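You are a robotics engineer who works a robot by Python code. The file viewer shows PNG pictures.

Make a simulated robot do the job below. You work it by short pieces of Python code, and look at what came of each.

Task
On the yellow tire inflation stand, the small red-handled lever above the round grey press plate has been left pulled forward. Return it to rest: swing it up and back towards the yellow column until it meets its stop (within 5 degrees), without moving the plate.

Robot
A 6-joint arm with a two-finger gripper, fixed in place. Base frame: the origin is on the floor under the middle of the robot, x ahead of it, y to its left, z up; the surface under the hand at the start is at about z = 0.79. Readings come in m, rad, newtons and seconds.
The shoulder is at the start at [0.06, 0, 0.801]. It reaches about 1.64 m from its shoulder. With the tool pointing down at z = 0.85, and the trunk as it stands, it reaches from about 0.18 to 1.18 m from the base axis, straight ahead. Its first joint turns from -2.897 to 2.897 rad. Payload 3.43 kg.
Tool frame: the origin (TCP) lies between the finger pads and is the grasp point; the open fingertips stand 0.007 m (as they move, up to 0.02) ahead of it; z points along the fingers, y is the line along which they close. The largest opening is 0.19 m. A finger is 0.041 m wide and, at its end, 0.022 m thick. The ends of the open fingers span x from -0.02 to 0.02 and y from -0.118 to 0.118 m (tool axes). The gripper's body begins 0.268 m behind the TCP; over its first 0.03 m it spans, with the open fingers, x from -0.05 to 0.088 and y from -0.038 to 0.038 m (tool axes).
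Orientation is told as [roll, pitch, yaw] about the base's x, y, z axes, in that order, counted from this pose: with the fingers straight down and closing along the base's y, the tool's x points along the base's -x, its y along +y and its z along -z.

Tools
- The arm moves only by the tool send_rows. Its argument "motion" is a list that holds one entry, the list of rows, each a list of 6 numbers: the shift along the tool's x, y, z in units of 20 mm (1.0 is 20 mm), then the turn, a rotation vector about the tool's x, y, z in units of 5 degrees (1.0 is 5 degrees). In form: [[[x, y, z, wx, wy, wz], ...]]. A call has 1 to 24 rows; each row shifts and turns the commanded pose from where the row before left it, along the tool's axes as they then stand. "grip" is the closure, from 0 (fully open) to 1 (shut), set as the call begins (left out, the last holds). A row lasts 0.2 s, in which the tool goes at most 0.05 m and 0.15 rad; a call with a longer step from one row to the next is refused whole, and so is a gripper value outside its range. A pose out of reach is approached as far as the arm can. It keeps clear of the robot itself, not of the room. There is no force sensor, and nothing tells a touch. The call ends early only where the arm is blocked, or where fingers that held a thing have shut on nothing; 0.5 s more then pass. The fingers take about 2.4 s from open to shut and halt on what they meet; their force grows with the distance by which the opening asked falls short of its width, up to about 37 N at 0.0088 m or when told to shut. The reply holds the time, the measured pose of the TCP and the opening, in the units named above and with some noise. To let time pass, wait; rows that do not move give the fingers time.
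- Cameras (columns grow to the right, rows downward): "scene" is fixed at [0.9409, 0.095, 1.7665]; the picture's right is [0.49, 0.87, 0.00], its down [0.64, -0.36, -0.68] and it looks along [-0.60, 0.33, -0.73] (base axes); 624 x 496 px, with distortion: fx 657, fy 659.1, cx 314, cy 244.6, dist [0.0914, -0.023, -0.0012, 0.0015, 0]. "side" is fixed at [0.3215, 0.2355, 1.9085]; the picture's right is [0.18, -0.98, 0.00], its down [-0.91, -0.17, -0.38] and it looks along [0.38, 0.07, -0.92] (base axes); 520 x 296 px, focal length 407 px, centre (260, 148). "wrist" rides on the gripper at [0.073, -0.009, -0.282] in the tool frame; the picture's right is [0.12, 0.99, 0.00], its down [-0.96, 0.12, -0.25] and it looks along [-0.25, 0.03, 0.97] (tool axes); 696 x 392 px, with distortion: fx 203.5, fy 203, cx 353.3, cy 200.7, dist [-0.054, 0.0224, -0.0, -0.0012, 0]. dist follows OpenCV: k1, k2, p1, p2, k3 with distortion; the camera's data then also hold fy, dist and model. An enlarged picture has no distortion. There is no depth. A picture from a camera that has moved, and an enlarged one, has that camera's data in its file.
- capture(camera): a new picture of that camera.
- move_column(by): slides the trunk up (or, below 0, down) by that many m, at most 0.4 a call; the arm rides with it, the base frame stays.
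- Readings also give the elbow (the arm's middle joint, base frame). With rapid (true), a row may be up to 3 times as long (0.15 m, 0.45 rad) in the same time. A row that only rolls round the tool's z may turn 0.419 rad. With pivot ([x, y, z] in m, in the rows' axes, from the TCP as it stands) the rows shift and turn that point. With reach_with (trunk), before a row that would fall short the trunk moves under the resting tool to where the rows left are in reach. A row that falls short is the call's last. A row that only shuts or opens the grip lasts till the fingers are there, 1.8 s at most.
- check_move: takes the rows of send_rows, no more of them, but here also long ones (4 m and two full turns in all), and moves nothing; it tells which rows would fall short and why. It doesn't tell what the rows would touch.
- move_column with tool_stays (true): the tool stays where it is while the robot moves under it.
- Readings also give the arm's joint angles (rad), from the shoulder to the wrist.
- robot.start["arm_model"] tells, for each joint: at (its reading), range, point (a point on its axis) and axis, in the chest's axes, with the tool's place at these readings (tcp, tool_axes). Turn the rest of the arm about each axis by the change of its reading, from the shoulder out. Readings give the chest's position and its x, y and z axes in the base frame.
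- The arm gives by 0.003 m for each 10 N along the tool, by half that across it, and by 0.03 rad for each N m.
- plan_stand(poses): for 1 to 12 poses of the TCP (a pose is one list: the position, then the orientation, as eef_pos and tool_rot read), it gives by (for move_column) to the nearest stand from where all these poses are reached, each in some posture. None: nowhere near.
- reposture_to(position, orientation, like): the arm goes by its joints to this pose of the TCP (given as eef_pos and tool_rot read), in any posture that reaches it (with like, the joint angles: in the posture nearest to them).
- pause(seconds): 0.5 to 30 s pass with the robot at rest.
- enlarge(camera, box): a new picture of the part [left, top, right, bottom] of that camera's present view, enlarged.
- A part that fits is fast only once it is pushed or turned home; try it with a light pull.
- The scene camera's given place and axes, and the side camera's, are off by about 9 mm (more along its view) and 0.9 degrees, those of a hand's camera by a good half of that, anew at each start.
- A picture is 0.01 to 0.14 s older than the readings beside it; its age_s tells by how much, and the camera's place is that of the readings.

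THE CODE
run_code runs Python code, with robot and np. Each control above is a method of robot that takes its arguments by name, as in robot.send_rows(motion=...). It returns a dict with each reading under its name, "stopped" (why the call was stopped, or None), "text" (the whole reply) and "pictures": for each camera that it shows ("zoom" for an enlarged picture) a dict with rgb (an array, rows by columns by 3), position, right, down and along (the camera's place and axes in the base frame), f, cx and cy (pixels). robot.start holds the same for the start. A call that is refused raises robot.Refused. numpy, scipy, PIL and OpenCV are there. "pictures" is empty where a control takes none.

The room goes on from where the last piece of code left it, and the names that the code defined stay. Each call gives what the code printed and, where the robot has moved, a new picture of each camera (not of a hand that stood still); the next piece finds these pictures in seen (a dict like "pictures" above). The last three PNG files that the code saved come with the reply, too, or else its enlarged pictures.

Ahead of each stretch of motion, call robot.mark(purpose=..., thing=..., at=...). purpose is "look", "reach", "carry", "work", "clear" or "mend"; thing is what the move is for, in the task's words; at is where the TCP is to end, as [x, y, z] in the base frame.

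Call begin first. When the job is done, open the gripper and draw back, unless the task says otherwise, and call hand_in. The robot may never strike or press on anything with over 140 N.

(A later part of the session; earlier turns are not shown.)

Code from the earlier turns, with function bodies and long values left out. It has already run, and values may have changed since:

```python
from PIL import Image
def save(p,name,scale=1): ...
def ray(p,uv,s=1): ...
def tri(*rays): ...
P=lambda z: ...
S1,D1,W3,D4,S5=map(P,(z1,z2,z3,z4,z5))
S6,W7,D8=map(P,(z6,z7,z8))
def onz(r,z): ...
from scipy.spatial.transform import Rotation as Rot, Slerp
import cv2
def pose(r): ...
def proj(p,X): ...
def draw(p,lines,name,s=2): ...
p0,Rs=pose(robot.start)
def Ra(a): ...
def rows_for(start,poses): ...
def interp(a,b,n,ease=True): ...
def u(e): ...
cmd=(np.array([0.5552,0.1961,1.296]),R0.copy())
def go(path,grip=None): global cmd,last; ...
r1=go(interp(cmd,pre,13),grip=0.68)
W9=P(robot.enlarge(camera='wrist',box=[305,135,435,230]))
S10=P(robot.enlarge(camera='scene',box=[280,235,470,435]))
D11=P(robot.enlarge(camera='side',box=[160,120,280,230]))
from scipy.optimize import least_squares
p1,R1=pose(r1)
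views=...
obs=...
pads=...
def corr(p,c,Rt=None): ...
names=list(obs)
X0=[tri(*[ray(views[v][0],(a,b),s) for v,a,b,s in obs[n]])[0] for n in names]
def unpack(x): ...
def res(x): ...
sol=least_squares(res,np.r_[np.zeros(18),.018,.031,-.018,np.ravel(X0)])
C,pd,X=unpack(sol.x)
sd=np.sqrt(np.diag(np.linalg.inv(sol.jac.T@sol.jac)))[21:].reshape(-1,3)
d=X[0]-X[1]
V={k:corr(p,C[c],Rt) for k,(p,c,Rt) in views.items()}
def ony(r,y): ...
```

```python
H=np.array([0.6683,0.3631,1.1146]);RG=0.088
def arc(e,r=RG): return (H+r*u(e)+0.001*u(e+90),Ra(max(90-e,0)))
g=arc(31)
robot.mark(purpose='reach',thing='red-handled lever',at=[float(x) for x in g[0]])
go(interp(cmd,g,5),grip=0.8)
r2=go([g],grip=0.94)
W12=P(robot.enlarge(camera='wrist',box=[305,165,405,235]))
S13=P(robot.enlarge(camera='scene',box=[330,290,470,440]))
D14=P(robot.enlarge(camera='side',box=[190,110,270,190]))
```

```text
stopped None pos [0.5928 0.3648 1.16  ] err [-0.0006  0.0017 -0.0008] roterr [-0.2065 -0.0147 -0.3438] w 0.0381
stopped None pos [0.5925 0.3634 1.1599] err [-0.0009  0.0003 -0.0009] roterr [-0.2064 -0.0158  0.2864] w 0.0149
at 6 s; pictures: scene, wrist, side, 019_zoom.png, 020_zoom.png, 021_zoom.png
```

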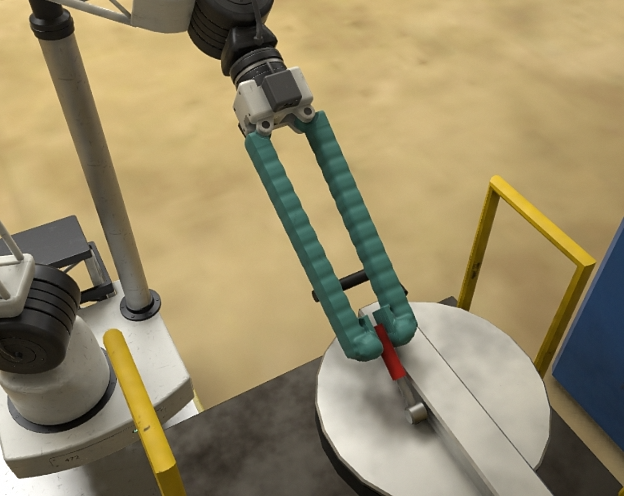

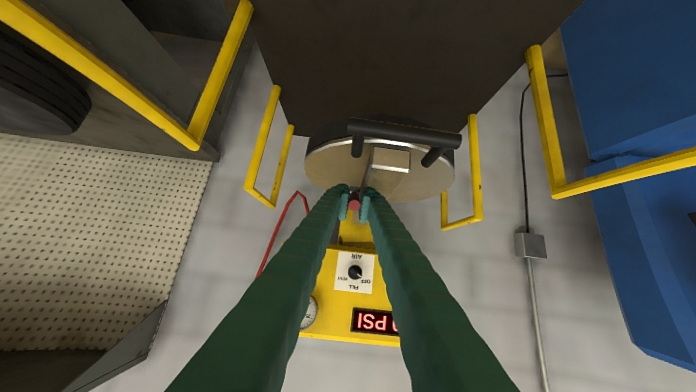

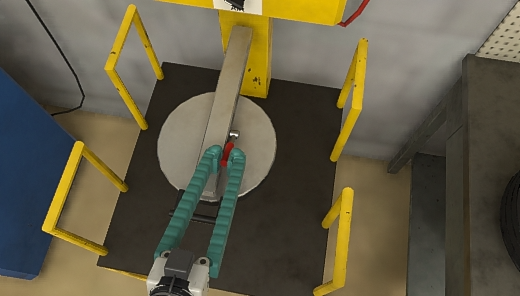

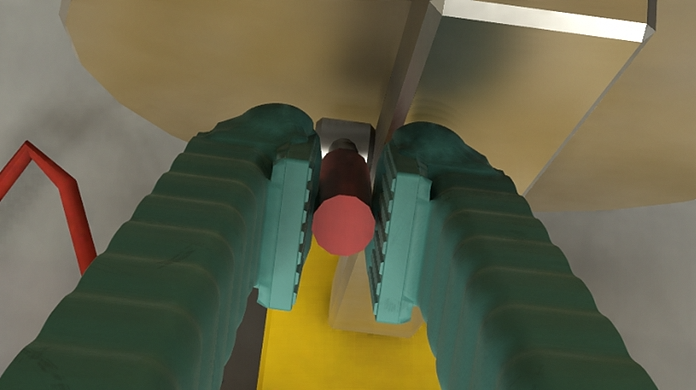

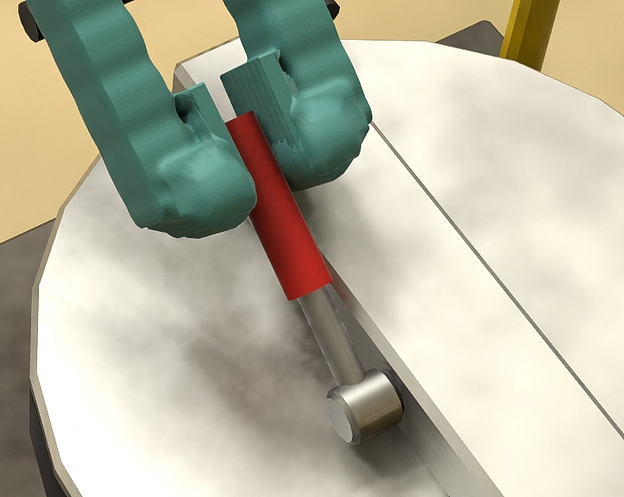

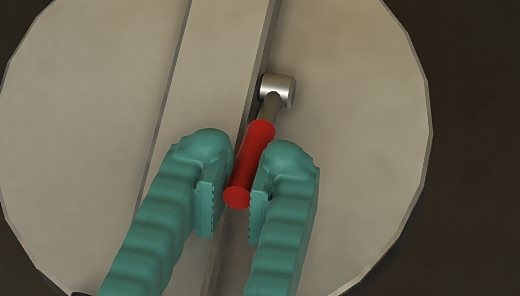

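```python
def lever_angle(p,c):
    q=corr(p,C[c]);im=p['rgb'].astype(float)
    m=(im[...,0]>1.9*im[...,1])&(im[...,0]>1.9*im[...,2])&(im[...,0]>60)
    m=cv2.morphologyEx(m.astype(np.uint8),cv2.MORPH_OPEN,np.ones((3,3)))
    v,uu=np.nonzero(m)
    if len(v)<30:return None
    d=q['along']+np.outer((uu-q['cx'])/q['f'],q['right'])+np.outer((v-q['cy'])/q['f'],q['down']);d/=np.linalg.norm(d,axis=1)[:,None]
    es=np.arange(15,170,.25);cost=[]
    for e in es:
        a=u(e);w=H-q['position'];wp=w-(d@w)[:,None]*d;ap=a-(d@a)[:,None]*d
        t=np.clip(-(wp*ap).sum(1)/(ap*ap).sum(1),0.04,0.102);dist=np.linalg.norm(wp+t[:,None]*ap,axis=1)
        cost.append((np.maximum(0,dist-0.0068)**2).mean())
    return float(es[np.argmin(cost)]),float(np.sqrt(min(cost))),len(v)
print('start',lever_angle(S1,'s'),lever_angle(D1,'d'),lever_angle(S13,'s'),lever_angle(D14,'d'))
def look():
    global Wz,Sz,Dz
    Wz=P(robot.enlarge(camera='wrist',box=[305,165,405,235]))
    Sz=P(robot.enlarge(camera='scene',box=[350,290,490,440]))
    Dz=P(robot.enlarge(camera='side',box=[190,90,270,170]))
    print('lever',lever_angle(Sz,'s'),lever_angle(Dz,'d'))
robot.mark(purpose='work',thing='red-handled lever',at=[float(x) for x in arc(61)[0]])
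go([arc(e) for e in (33,37,41,45.5,50,54.5,58.5,61)])
look()
```

```text
start (30.25, 0.0002594896409106566, 10450) (31.25, 0.00024298640906224707, 2608) (31.0, 0.00018840979879635236, 7335) (31.5, 0.00014049638408701257, 2061)
stopped None pos [0.625  0.3636 1.1931] err [-0.0015  0.0005  0.001 ] roterr [0.2006 0.1228 0.0536] w 0.0149
lever (61.5, 0.00013770074569101126, 6093) (59.75, 0.00010326211797880945, 558)
at 7 s; pictures: scene, wrist, side, 024_zoom.png, 025_zoom.png, 026_zoom.png
```

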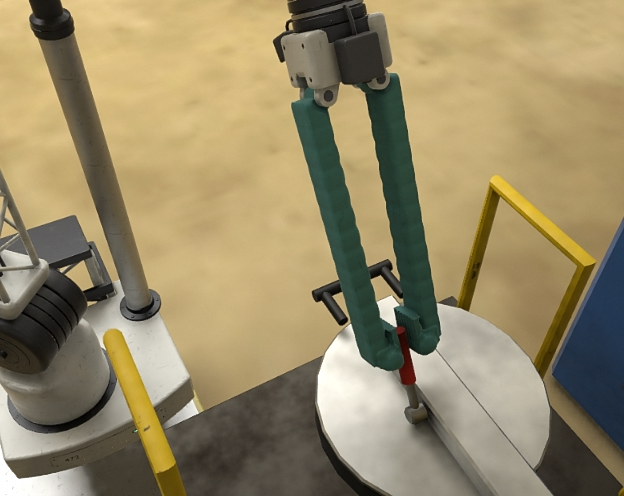

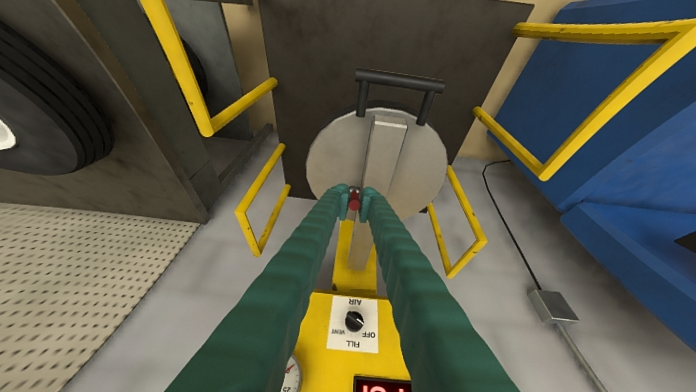

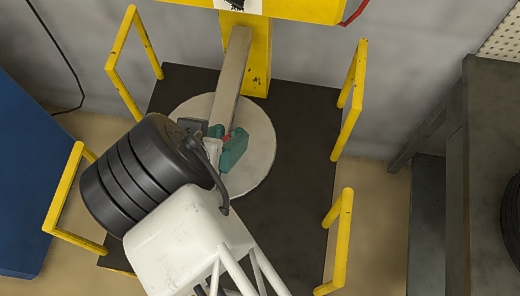

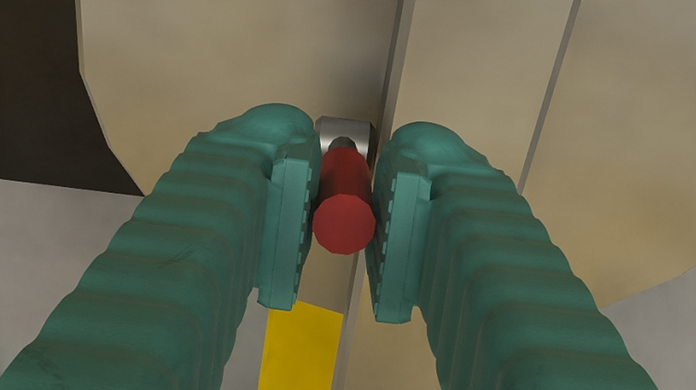

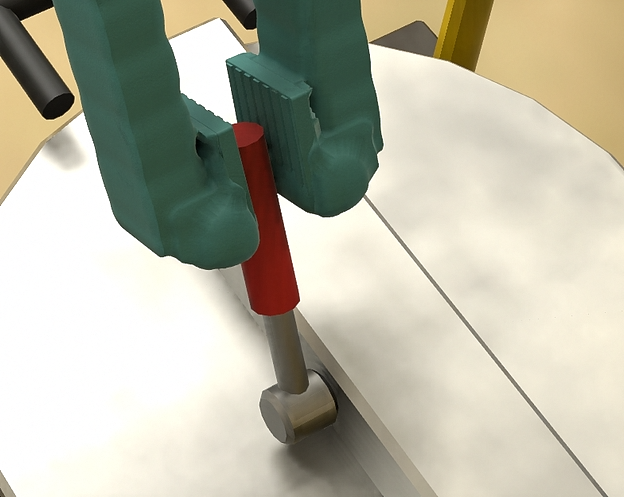

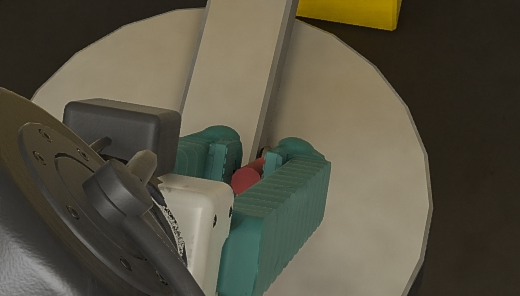

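```python
def tip_row(p):
    im=p['rgb'].astype(float)[:,315:375]
    m=(im[...,0]>1.7*im[...,1])&(im[...,0]>1.7*im[...,2])&(im[...,0]>50)
    return int(np.nonzero(m.sum(1)>8)[0].max())
row0=tip_row(Wz);print(row0,tip_row(W12))
robot.mark(purpose='work',thing='red-handled lever',at=[float(x) for x in arc(94)[0]])
e=61
for e2 in (70,78,86,94):
    go([arc(x) for x in np.linspace(e,e2,4)[1:]]);e=e2
    look();a=lever_angle(Sz,'s')[0];print(e,a,tip_row(Wz))
    if last['stopped'] or a<e-1.5 or tip_row(Wz)<row0-5:break
```

```text
253 254
stopped None pos [0.6383 0.3644 1.1992] err [-0.0008  0.0013  0.0016] roterr [-0.1621  0.1752  0.2852] w 0.0149
lever (69.75, 0.00010553492595139269, 5009) None
70 69.75 253
stopped None pos [0.6502 0.3648 1.2016] err [-0.0008  0.0017  0.0007] roterr [0.2241 0.0827 0.1621] w 0.0149
lever (77.75, 8.054582589982582e-05, 3724) None
78 77.75 252
stopped None pos [0.6634 0.3641 1.2027] err [0.0002 0.001  0.0002] roterr [0.0567 0.4477 0.1184] w 0.0149
lever (86.25, 8.30457703595337e-05, 2130) (85.75, 0.0, 108)
86 86.25 252
stopped None pos [0.6722 0.3641 1.2017] err [-0.0032  0.001  -0.0006] roterr [-0.2868  0.3435  0.1155] w 0.0149
lever (91.25, 1.3508467663938438e-05, 1181) (84.25, 0.0, 477)
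94 91.25 247
at 11 s; pictures: scene, wrist, side, 041_zoom.png, 042_zoom.png, 043_zoom.png
```

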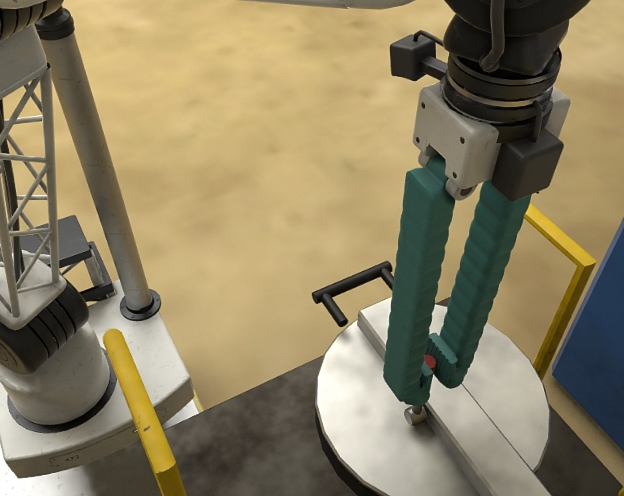

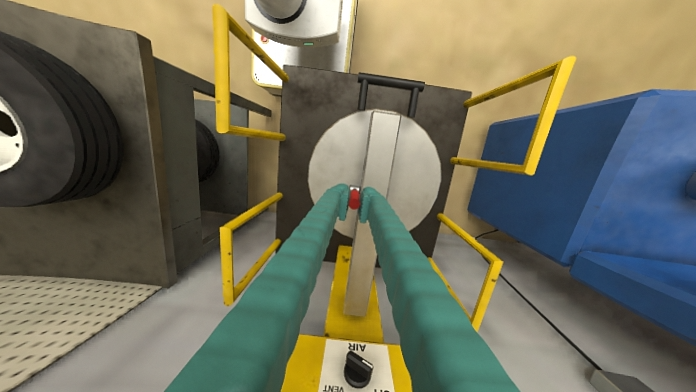

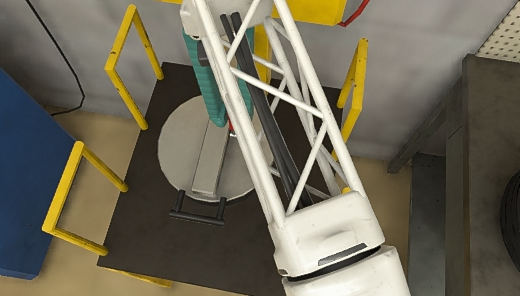

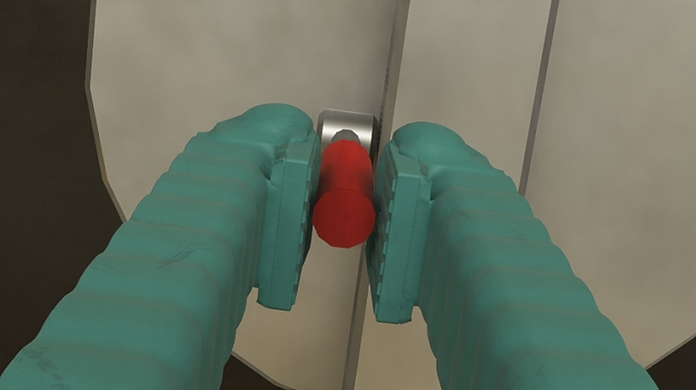

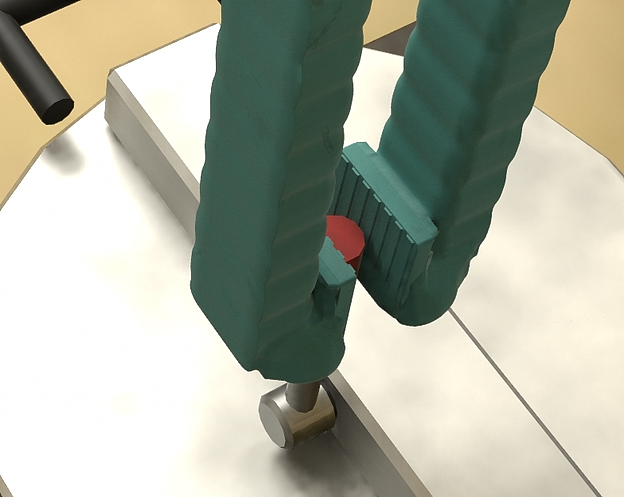

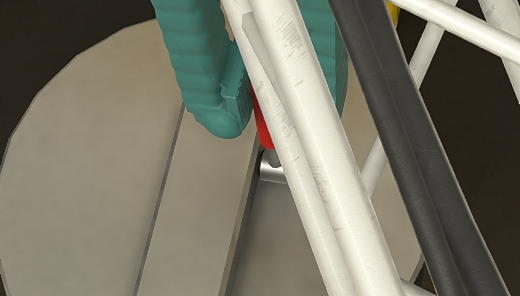

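```python
import glob
print(sorted(glob.glob('*.png')))
S5b=P(robot.enlarge(camera='scene',box=[290,240,624,496]))
def shift(a,b,c,h=18,m=12):
    A=cv2.cvtColor(a,cv2.COLOR_RGB2GRAY);B=cv2.cvtColor(b,cv2.COLOR_RGB2GRAY);x,y=c
    r=cv2.matchTemplate(B[y-h-m:y+h+m,x-h-m:x+h+m],A[y-h:y+h,x-h:x+h],cv2.TM_CCOEFF_NORMED)
    j,i=np.unravel_index(r.argmax(),r.shape)
    f=lambda l,c,rr:0.5*(l-rr)/(l-2*c+rr)
    try:return np.array([i-m+f(*r[j,i-1:i+2]),j-m+f(*r[j-1:j+2,i]),r.max()])
    except Exception:return None
feat={'strut':(101,168),'bar end':(48,120),'arm corner':(132,148),'plate L':(52,275),'plate LL':(92,430),'rail':(562,57),'blue':(495,265)}
for k,c in feat.items():print(k,shift(S5['rgb'],S5b['rgb'],c))
q=V['S5']
for nm,x in (('strut',X[6]),('hub',X[1])):
    print(nm,[proj(q,x+0.001*d)-proj(q,x) for d in np.eye(3)])
fs=[f for f in sorted(glob.glob('*zoom.png')) if Image.open(f).size[0]==624 and f>='025']
ref=np.array(Image.open(fs[0]).convert('RGB'))
for f in fs:
    b=np.array(Image.open(f).convert('RGB'));print(f,shift(ref,b,(58,104)),shift(ref,b,(272,420)))
print('S10 vs S13 hub',[ony(ray(corr(p,C['s']),uv),.352) for p,uv in ((S1,(322,413)),(S13,(338,421)),(Sz,(273,419)),(Sz,(272,423)))])
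save(S5b,'e0.png',2)
```

```text
['a0.png', 'a1.png', 'a2.png', 'b0.png', 'b1.png', 'b2.png', 'c0.png', 'c1.png', 'c2.png', 'd0.png', 'd1.png', 'd2.png']
strut [-0.1349  2.9905  0.995 ]
bar end [-0.0098  3.0428  0.998 ]
arm corner [-0.188   3.0347  0.9671]
plate L [-0.0165  2.7531  0.9982]
plate LL [0.1638 2.7849 0.9964]
rail [0.0015 0.0024 0.9994]
blue [0.0052 0.016  0.9974]
strut [array([0.7882, 1.1099]), array([ 1.3527, -0.604 ]), array([ 0.046 , -0.9424])]
hub [array([0.9925, 1.38  ]), array([ 1.4441, -0.7497]), array([ 0.1896, -0.8757])]
Traceback (most recent call last):
  File "code14", line 18, in <module>
    ref=np.array(Image.open(fs[0]).convert('RGB'))
                            ~~^^^
IndexError: list index out of range
at 11 s; pictures: 045_zoom.png
```

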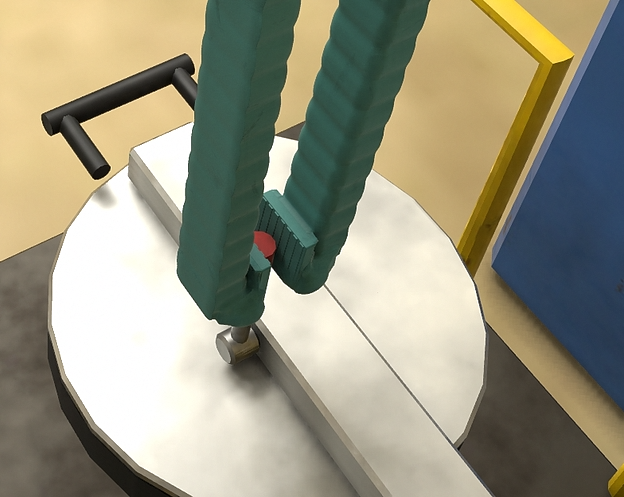

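```python
def plate_dz():
    global S5b
    S5b=P(robot.enlarge(camera='scene',box=[290,240,624,496]))
    s={k:shift(S5['rgb'],S5b['rgb'],c) for k,c in feat.items()}
    print({k:np.round(v,2) for k,v in s.items() if v is not None})
    return -np.median([s[k][1] for k in('strut','bar end','plate L')])/0.9424*0.001
H0=H.copy()
H=H0+[0,0,plate_dz()];print(H-H0,lever_angle(Sz,'s'))
t1=(cmd[0]+[-0.0005,0,0],Ra(-3));t2=(cmd[0]+[-0.001,0,0.0015],Ra(-3));t3=(cmd[0]+[-0.001,0,0.003],Ra(-3))
robot.mark(purpose='mend',thing='press plate',at=[float(x) for x in t3[0]])
go([t1,t2,t3])
H=H0+[0,0,plate_dz()];print(H-H0)
look();print(tip_row(Wz))
```

```text
{'strut': array([-0.13,  2.99,  1.  ]), 'bar end': array([-0.01,  3.04,  1.  ]), 'arm corner': array([-0.19,  3.03,  0.97]), 'plate L': array([-0.02,  2.76,  1.  ]), 'plate LL': array([0.16, 2.78, 1.  ]), 'rail': array([-0.,  0.,  1.]), 'blue': array([0.01, 0.02, 1.  ])}
[ 0.      0.     -0.0032] (90.75, 0.00014640403328990684, 1181)
stopped None pos [0.6721 0.3635 1.2026] err [-0.0023  0.0004 -0.0027] roterr [ 0.     -0.0206  0.2292] w 0.0149
{'strut': array([-0.14,  3.07,  0.99]), 'bar end': array([0.01, 3.14, 1.  ]), 'arm corner': array([-0.16,  3.1 ,  0.96]), 'plate L': array([-0.01,  2.78,  1.  ]), 'plate LL': array([0.07, 2.91, 1.  ]), 'rail': array([0., 0., 1.]), 'blue': array([0.01, 0.02, 1.  ])}
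[ 0.      0.     -0.0033]
lever (91.0, 0.00011615675014000964, 967) (89.25, 0.00020566836865163173, 1674)
241
at 12 s; pictures: scene, wrist, side, 049_zoom.png, 050_zoom.png, 051_zoom.png
```

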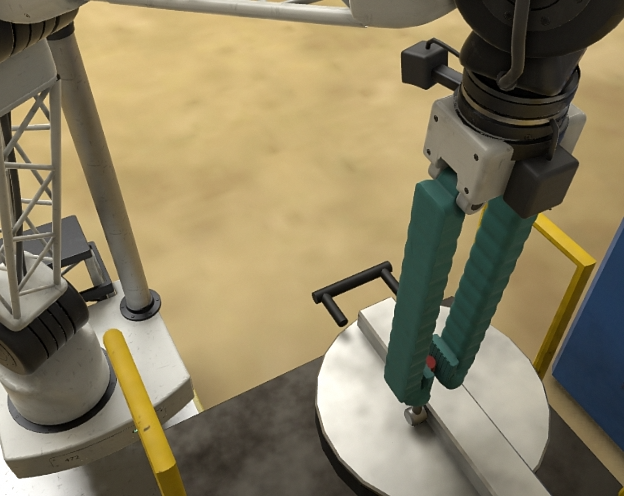

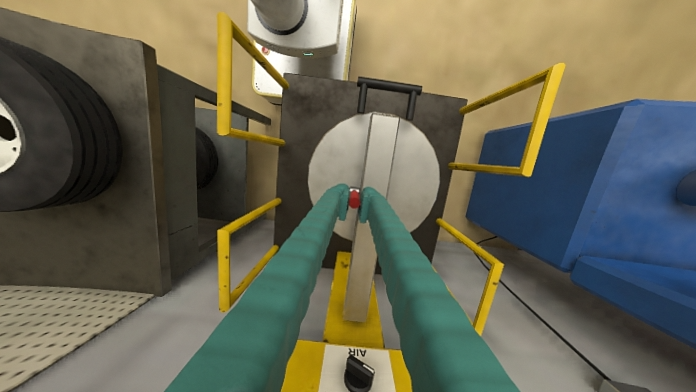

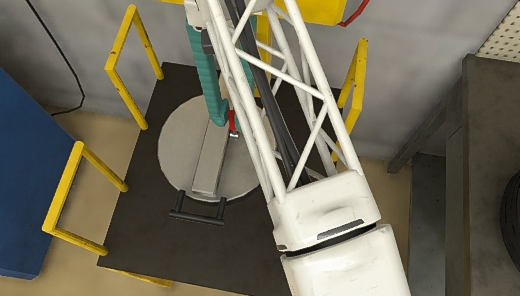

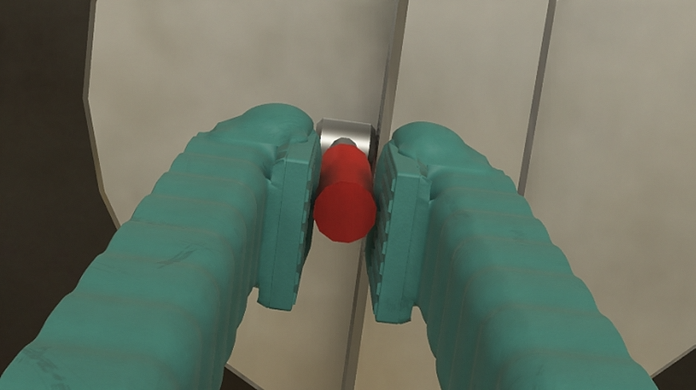

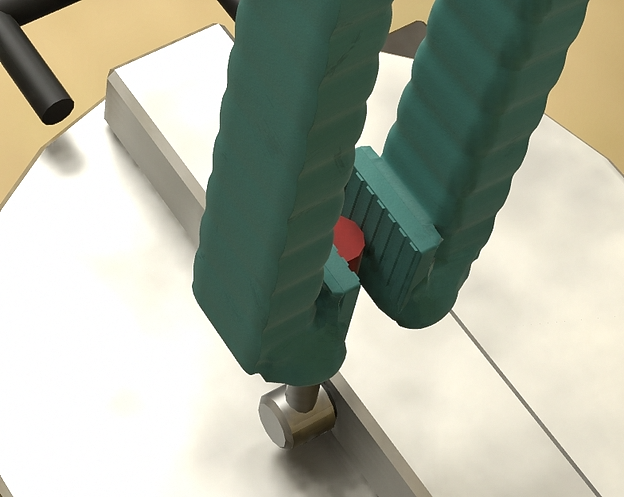

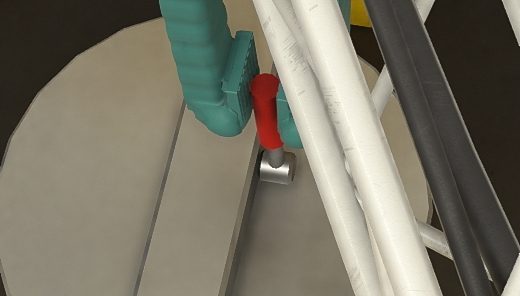

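```python
b=cmd[0].copy()
path=[(b+[-0.001,0,0],Ra(-3)),(b+[-0.0018,0,0.0005],Ra(-3)),(b+[-0.0018,0,0.002],Ra(-3)),(b+[-0.0018,0,0.004],Ra(-3))]
robot.mark(purpose='mend',thing='press plate',at=[float(x) for x in path[-1][0]])
go(path,grip=0.96)
H=H0+[0,0,plate_dz()];print(H-H0)
look();print(tip_row(Wz))
```

```text
stopped None pos [0.6721 0.3635 1.2027] err [-0.0005  0.0004 -0.0066] roterr [-0.2291  0.1509  0.1842] w 0.0149
{'strut': array([-0.14,  3.06,  0.99]), 'bar end': array([0.01, 3.12, 1.  ]), 'arm corner': array([-0.16,  3.1 ,  0.96]), 'plate L': array([-0.01,  2.79,  1.  ]), 'plate LL': array([0.08, 2.9 , 1.  ]), 'rail': array([0.  , 0.01, 1.  ]), 'blue': array([0.01, 0.02, 1.  ])}
[ 0.      0.     -0.0032]
lever (91.25, 0.00011124267730435171, 888) (89.25, 0.00020156147687972508, 1651)
241
at 13 s; pictures: scene, wrist, side, 055_zoom.png, 056_zoom.png, 057_zoom.png
```

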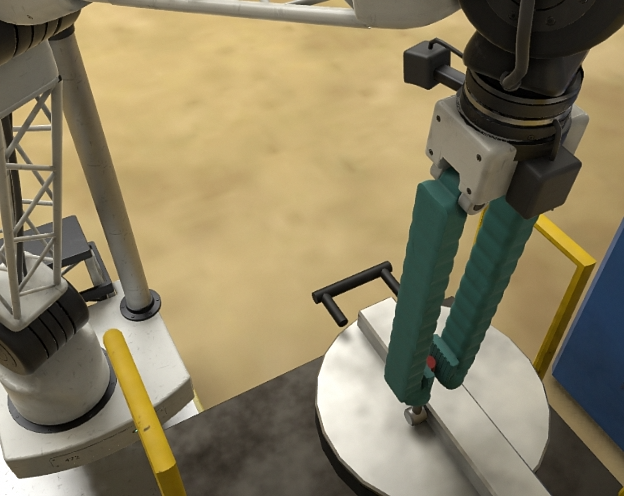

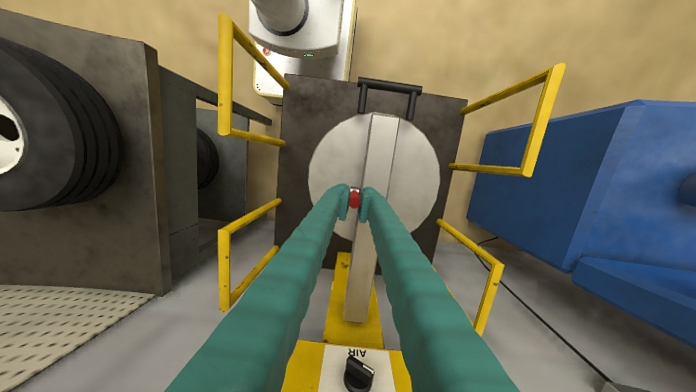

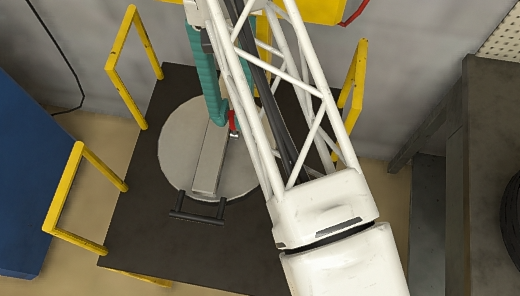

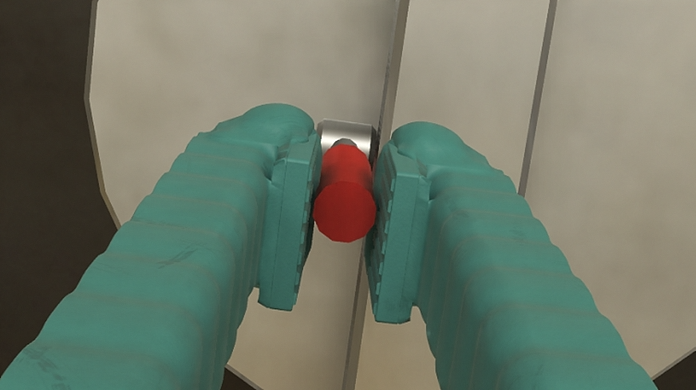

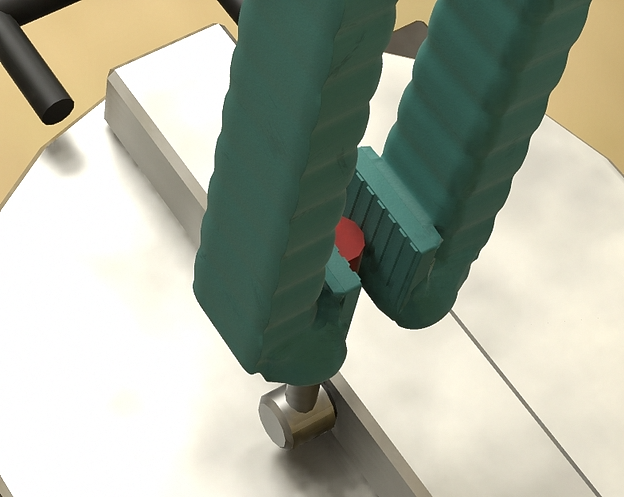

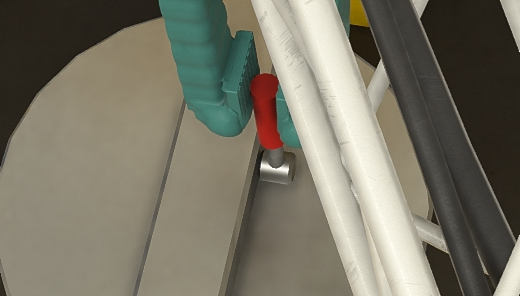

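```python
b=cmd[0].copy()
end=b+[-0.08,0,0.11]
robot.mark(purpose='clear',thing='red-handled lever',at=[float(x) for x in end])
go([cmd],grip=0.78)
ts=[.08,.22,.4,.58,.75,.9,1]
go([(b+[-0.08*t*t,0,0.11*(1.5*t-0.5*t*t)],Ra(-3+13*t)) for t in ts],grip=0.0)
H=H0+[0,0,plate_dz()];print(H-H0)
look()
```

```text
stopped None pos [0.673  0.3647 1.2098] err [0.0004 0.0016 0.0005] roterr [ 0.2289 -0.0203  0.1599] w 0.0418
stopped None pos [0.5938 0.3636 1.3184] err [ 0.0012  0.0005 -0.0009] roterr [-0.2256 -0.1415  0.0172] w 0.1772
{'strut': array([-0.14,  3.05,  0.99]), 'bar end': array([0.11, 3.26, 0.9 ]), 'arm corner': array([-0.18,  3.09,  0.96]), 'plate L': array([-0.03,  2.7 ,  1.  ]), 'plate LL': array([0.08, 2.89, 1.  ]), 'rail': array([-0.01, -0.  ,  1.  ]), 'blue': array([0.01, 0.01, 1.  ])}
[ 0.      0.     -0.0032]
lever (90.5, 0.0002350544278768, 7787) (89.5, 0.00023884225885975786, 2073)
at 16 s; pictures: scene, wrist, side, 062_zoom.png, 063_zoom.png, 064_zoom.png
```

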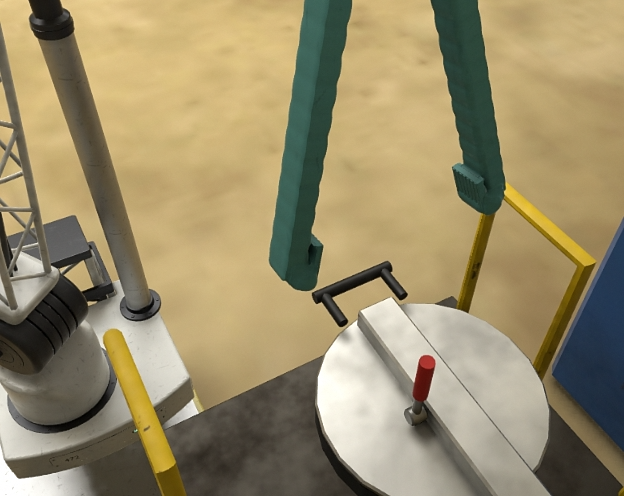

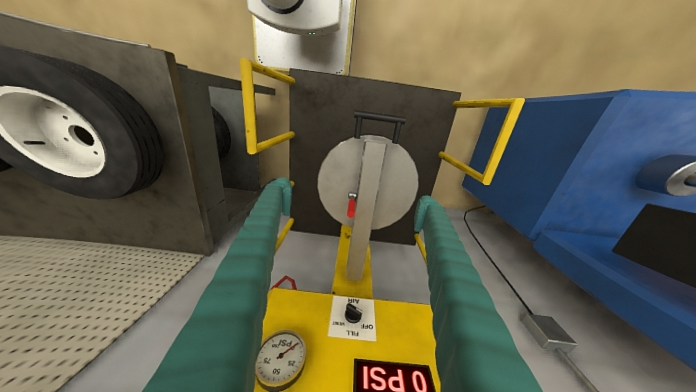

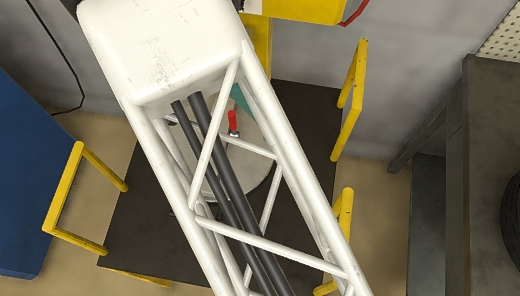

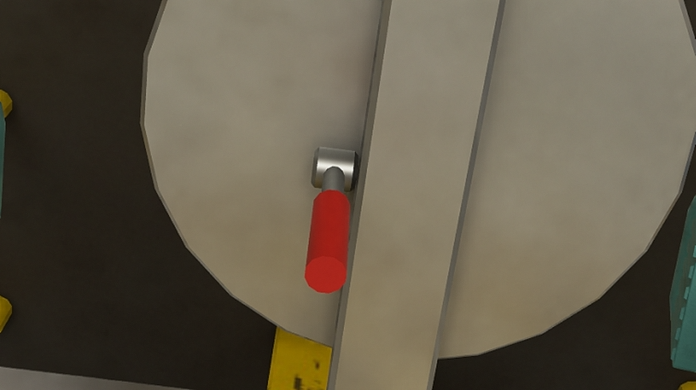

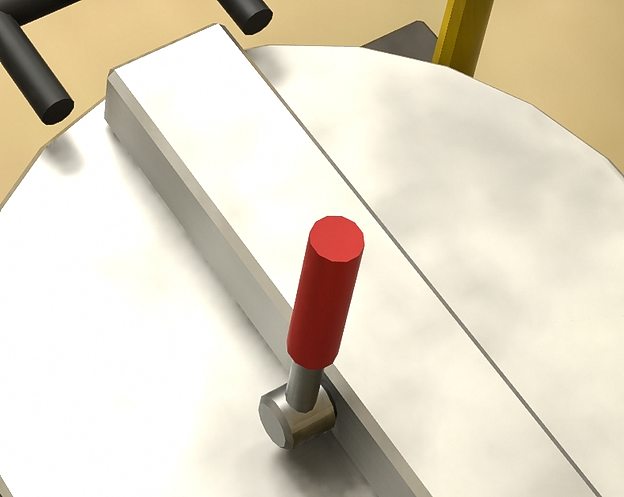

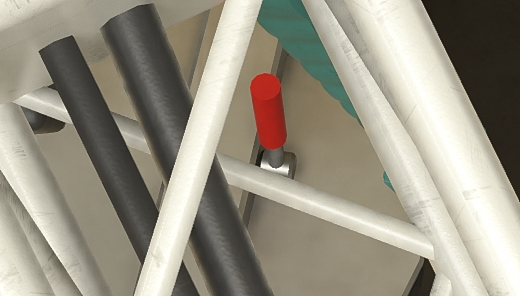

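```python
r=robot.pause(seconds=2);print(r['width'])
print(plate_dz());look()
```

```text
0.1903
{'strut': array([-0.14,  3.05,  0.99]), 'bar end': array([0.05, 3.14, 0.99]), 'arm corner': array([-0.18,  3.09,  0.96]), 'plate L': array([-0.03,  2.69,  1.  ]), 'plate LL': array([0.08, 2.89, 1.  ]), 'rail': array([-0.01, -0.  ,  1.  ]), 'blue': array([0.01, 0.01, 1.  ])}
-0.0032339343549731125
lever (90.5, 0.00023590205984963848, 7790) (89.5, 0.00024248644750898116, 2074)
at 18 s; pictures: scene, wrist, side, 068_zoom.png, 069_zoom.png, 070_zoom.png
```

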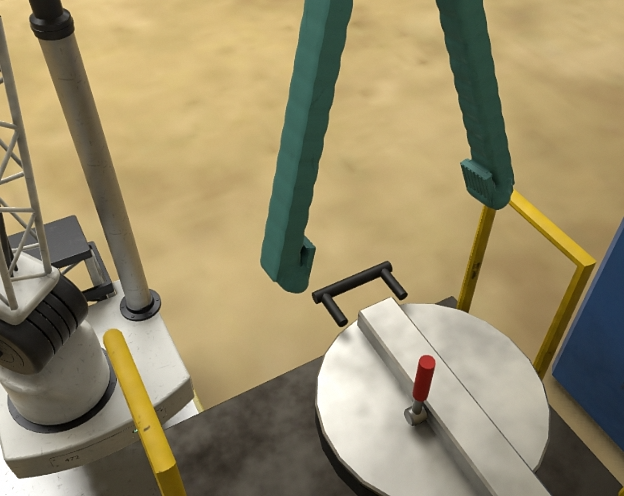

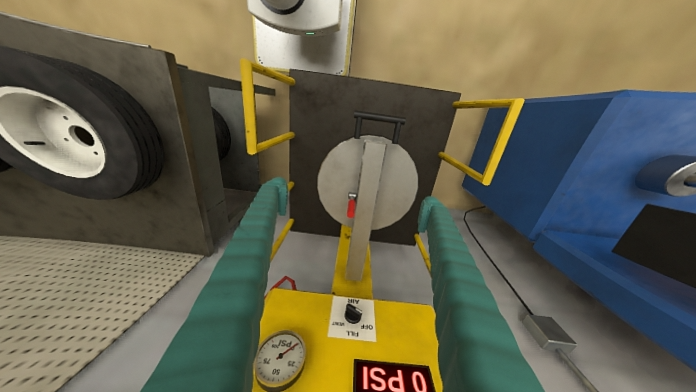

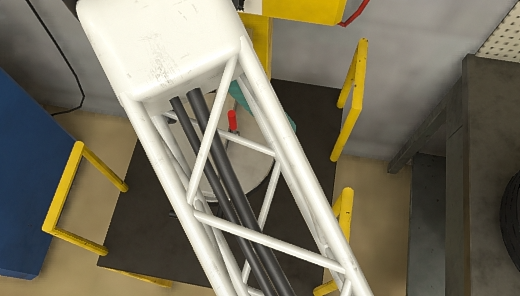

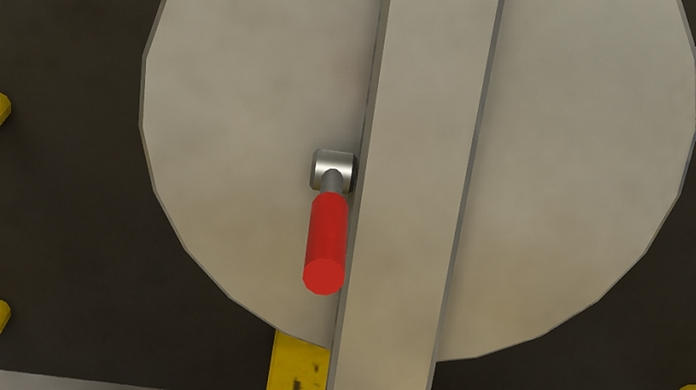

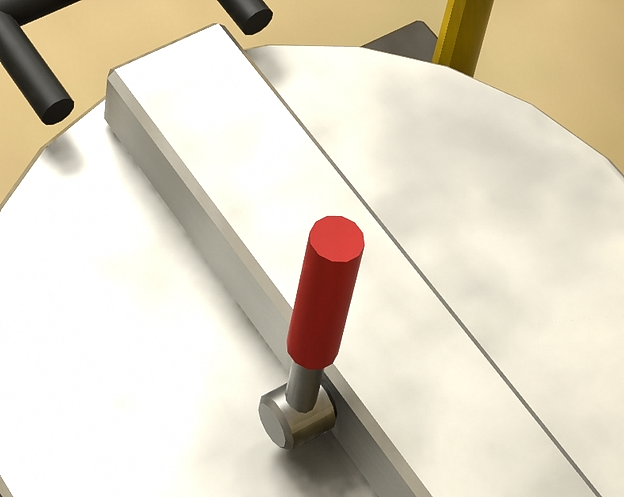

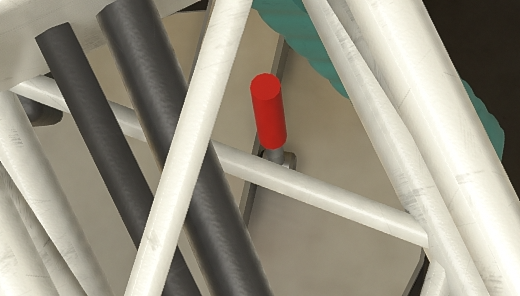

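Request:
hand_in()

```text
Handed in.
```

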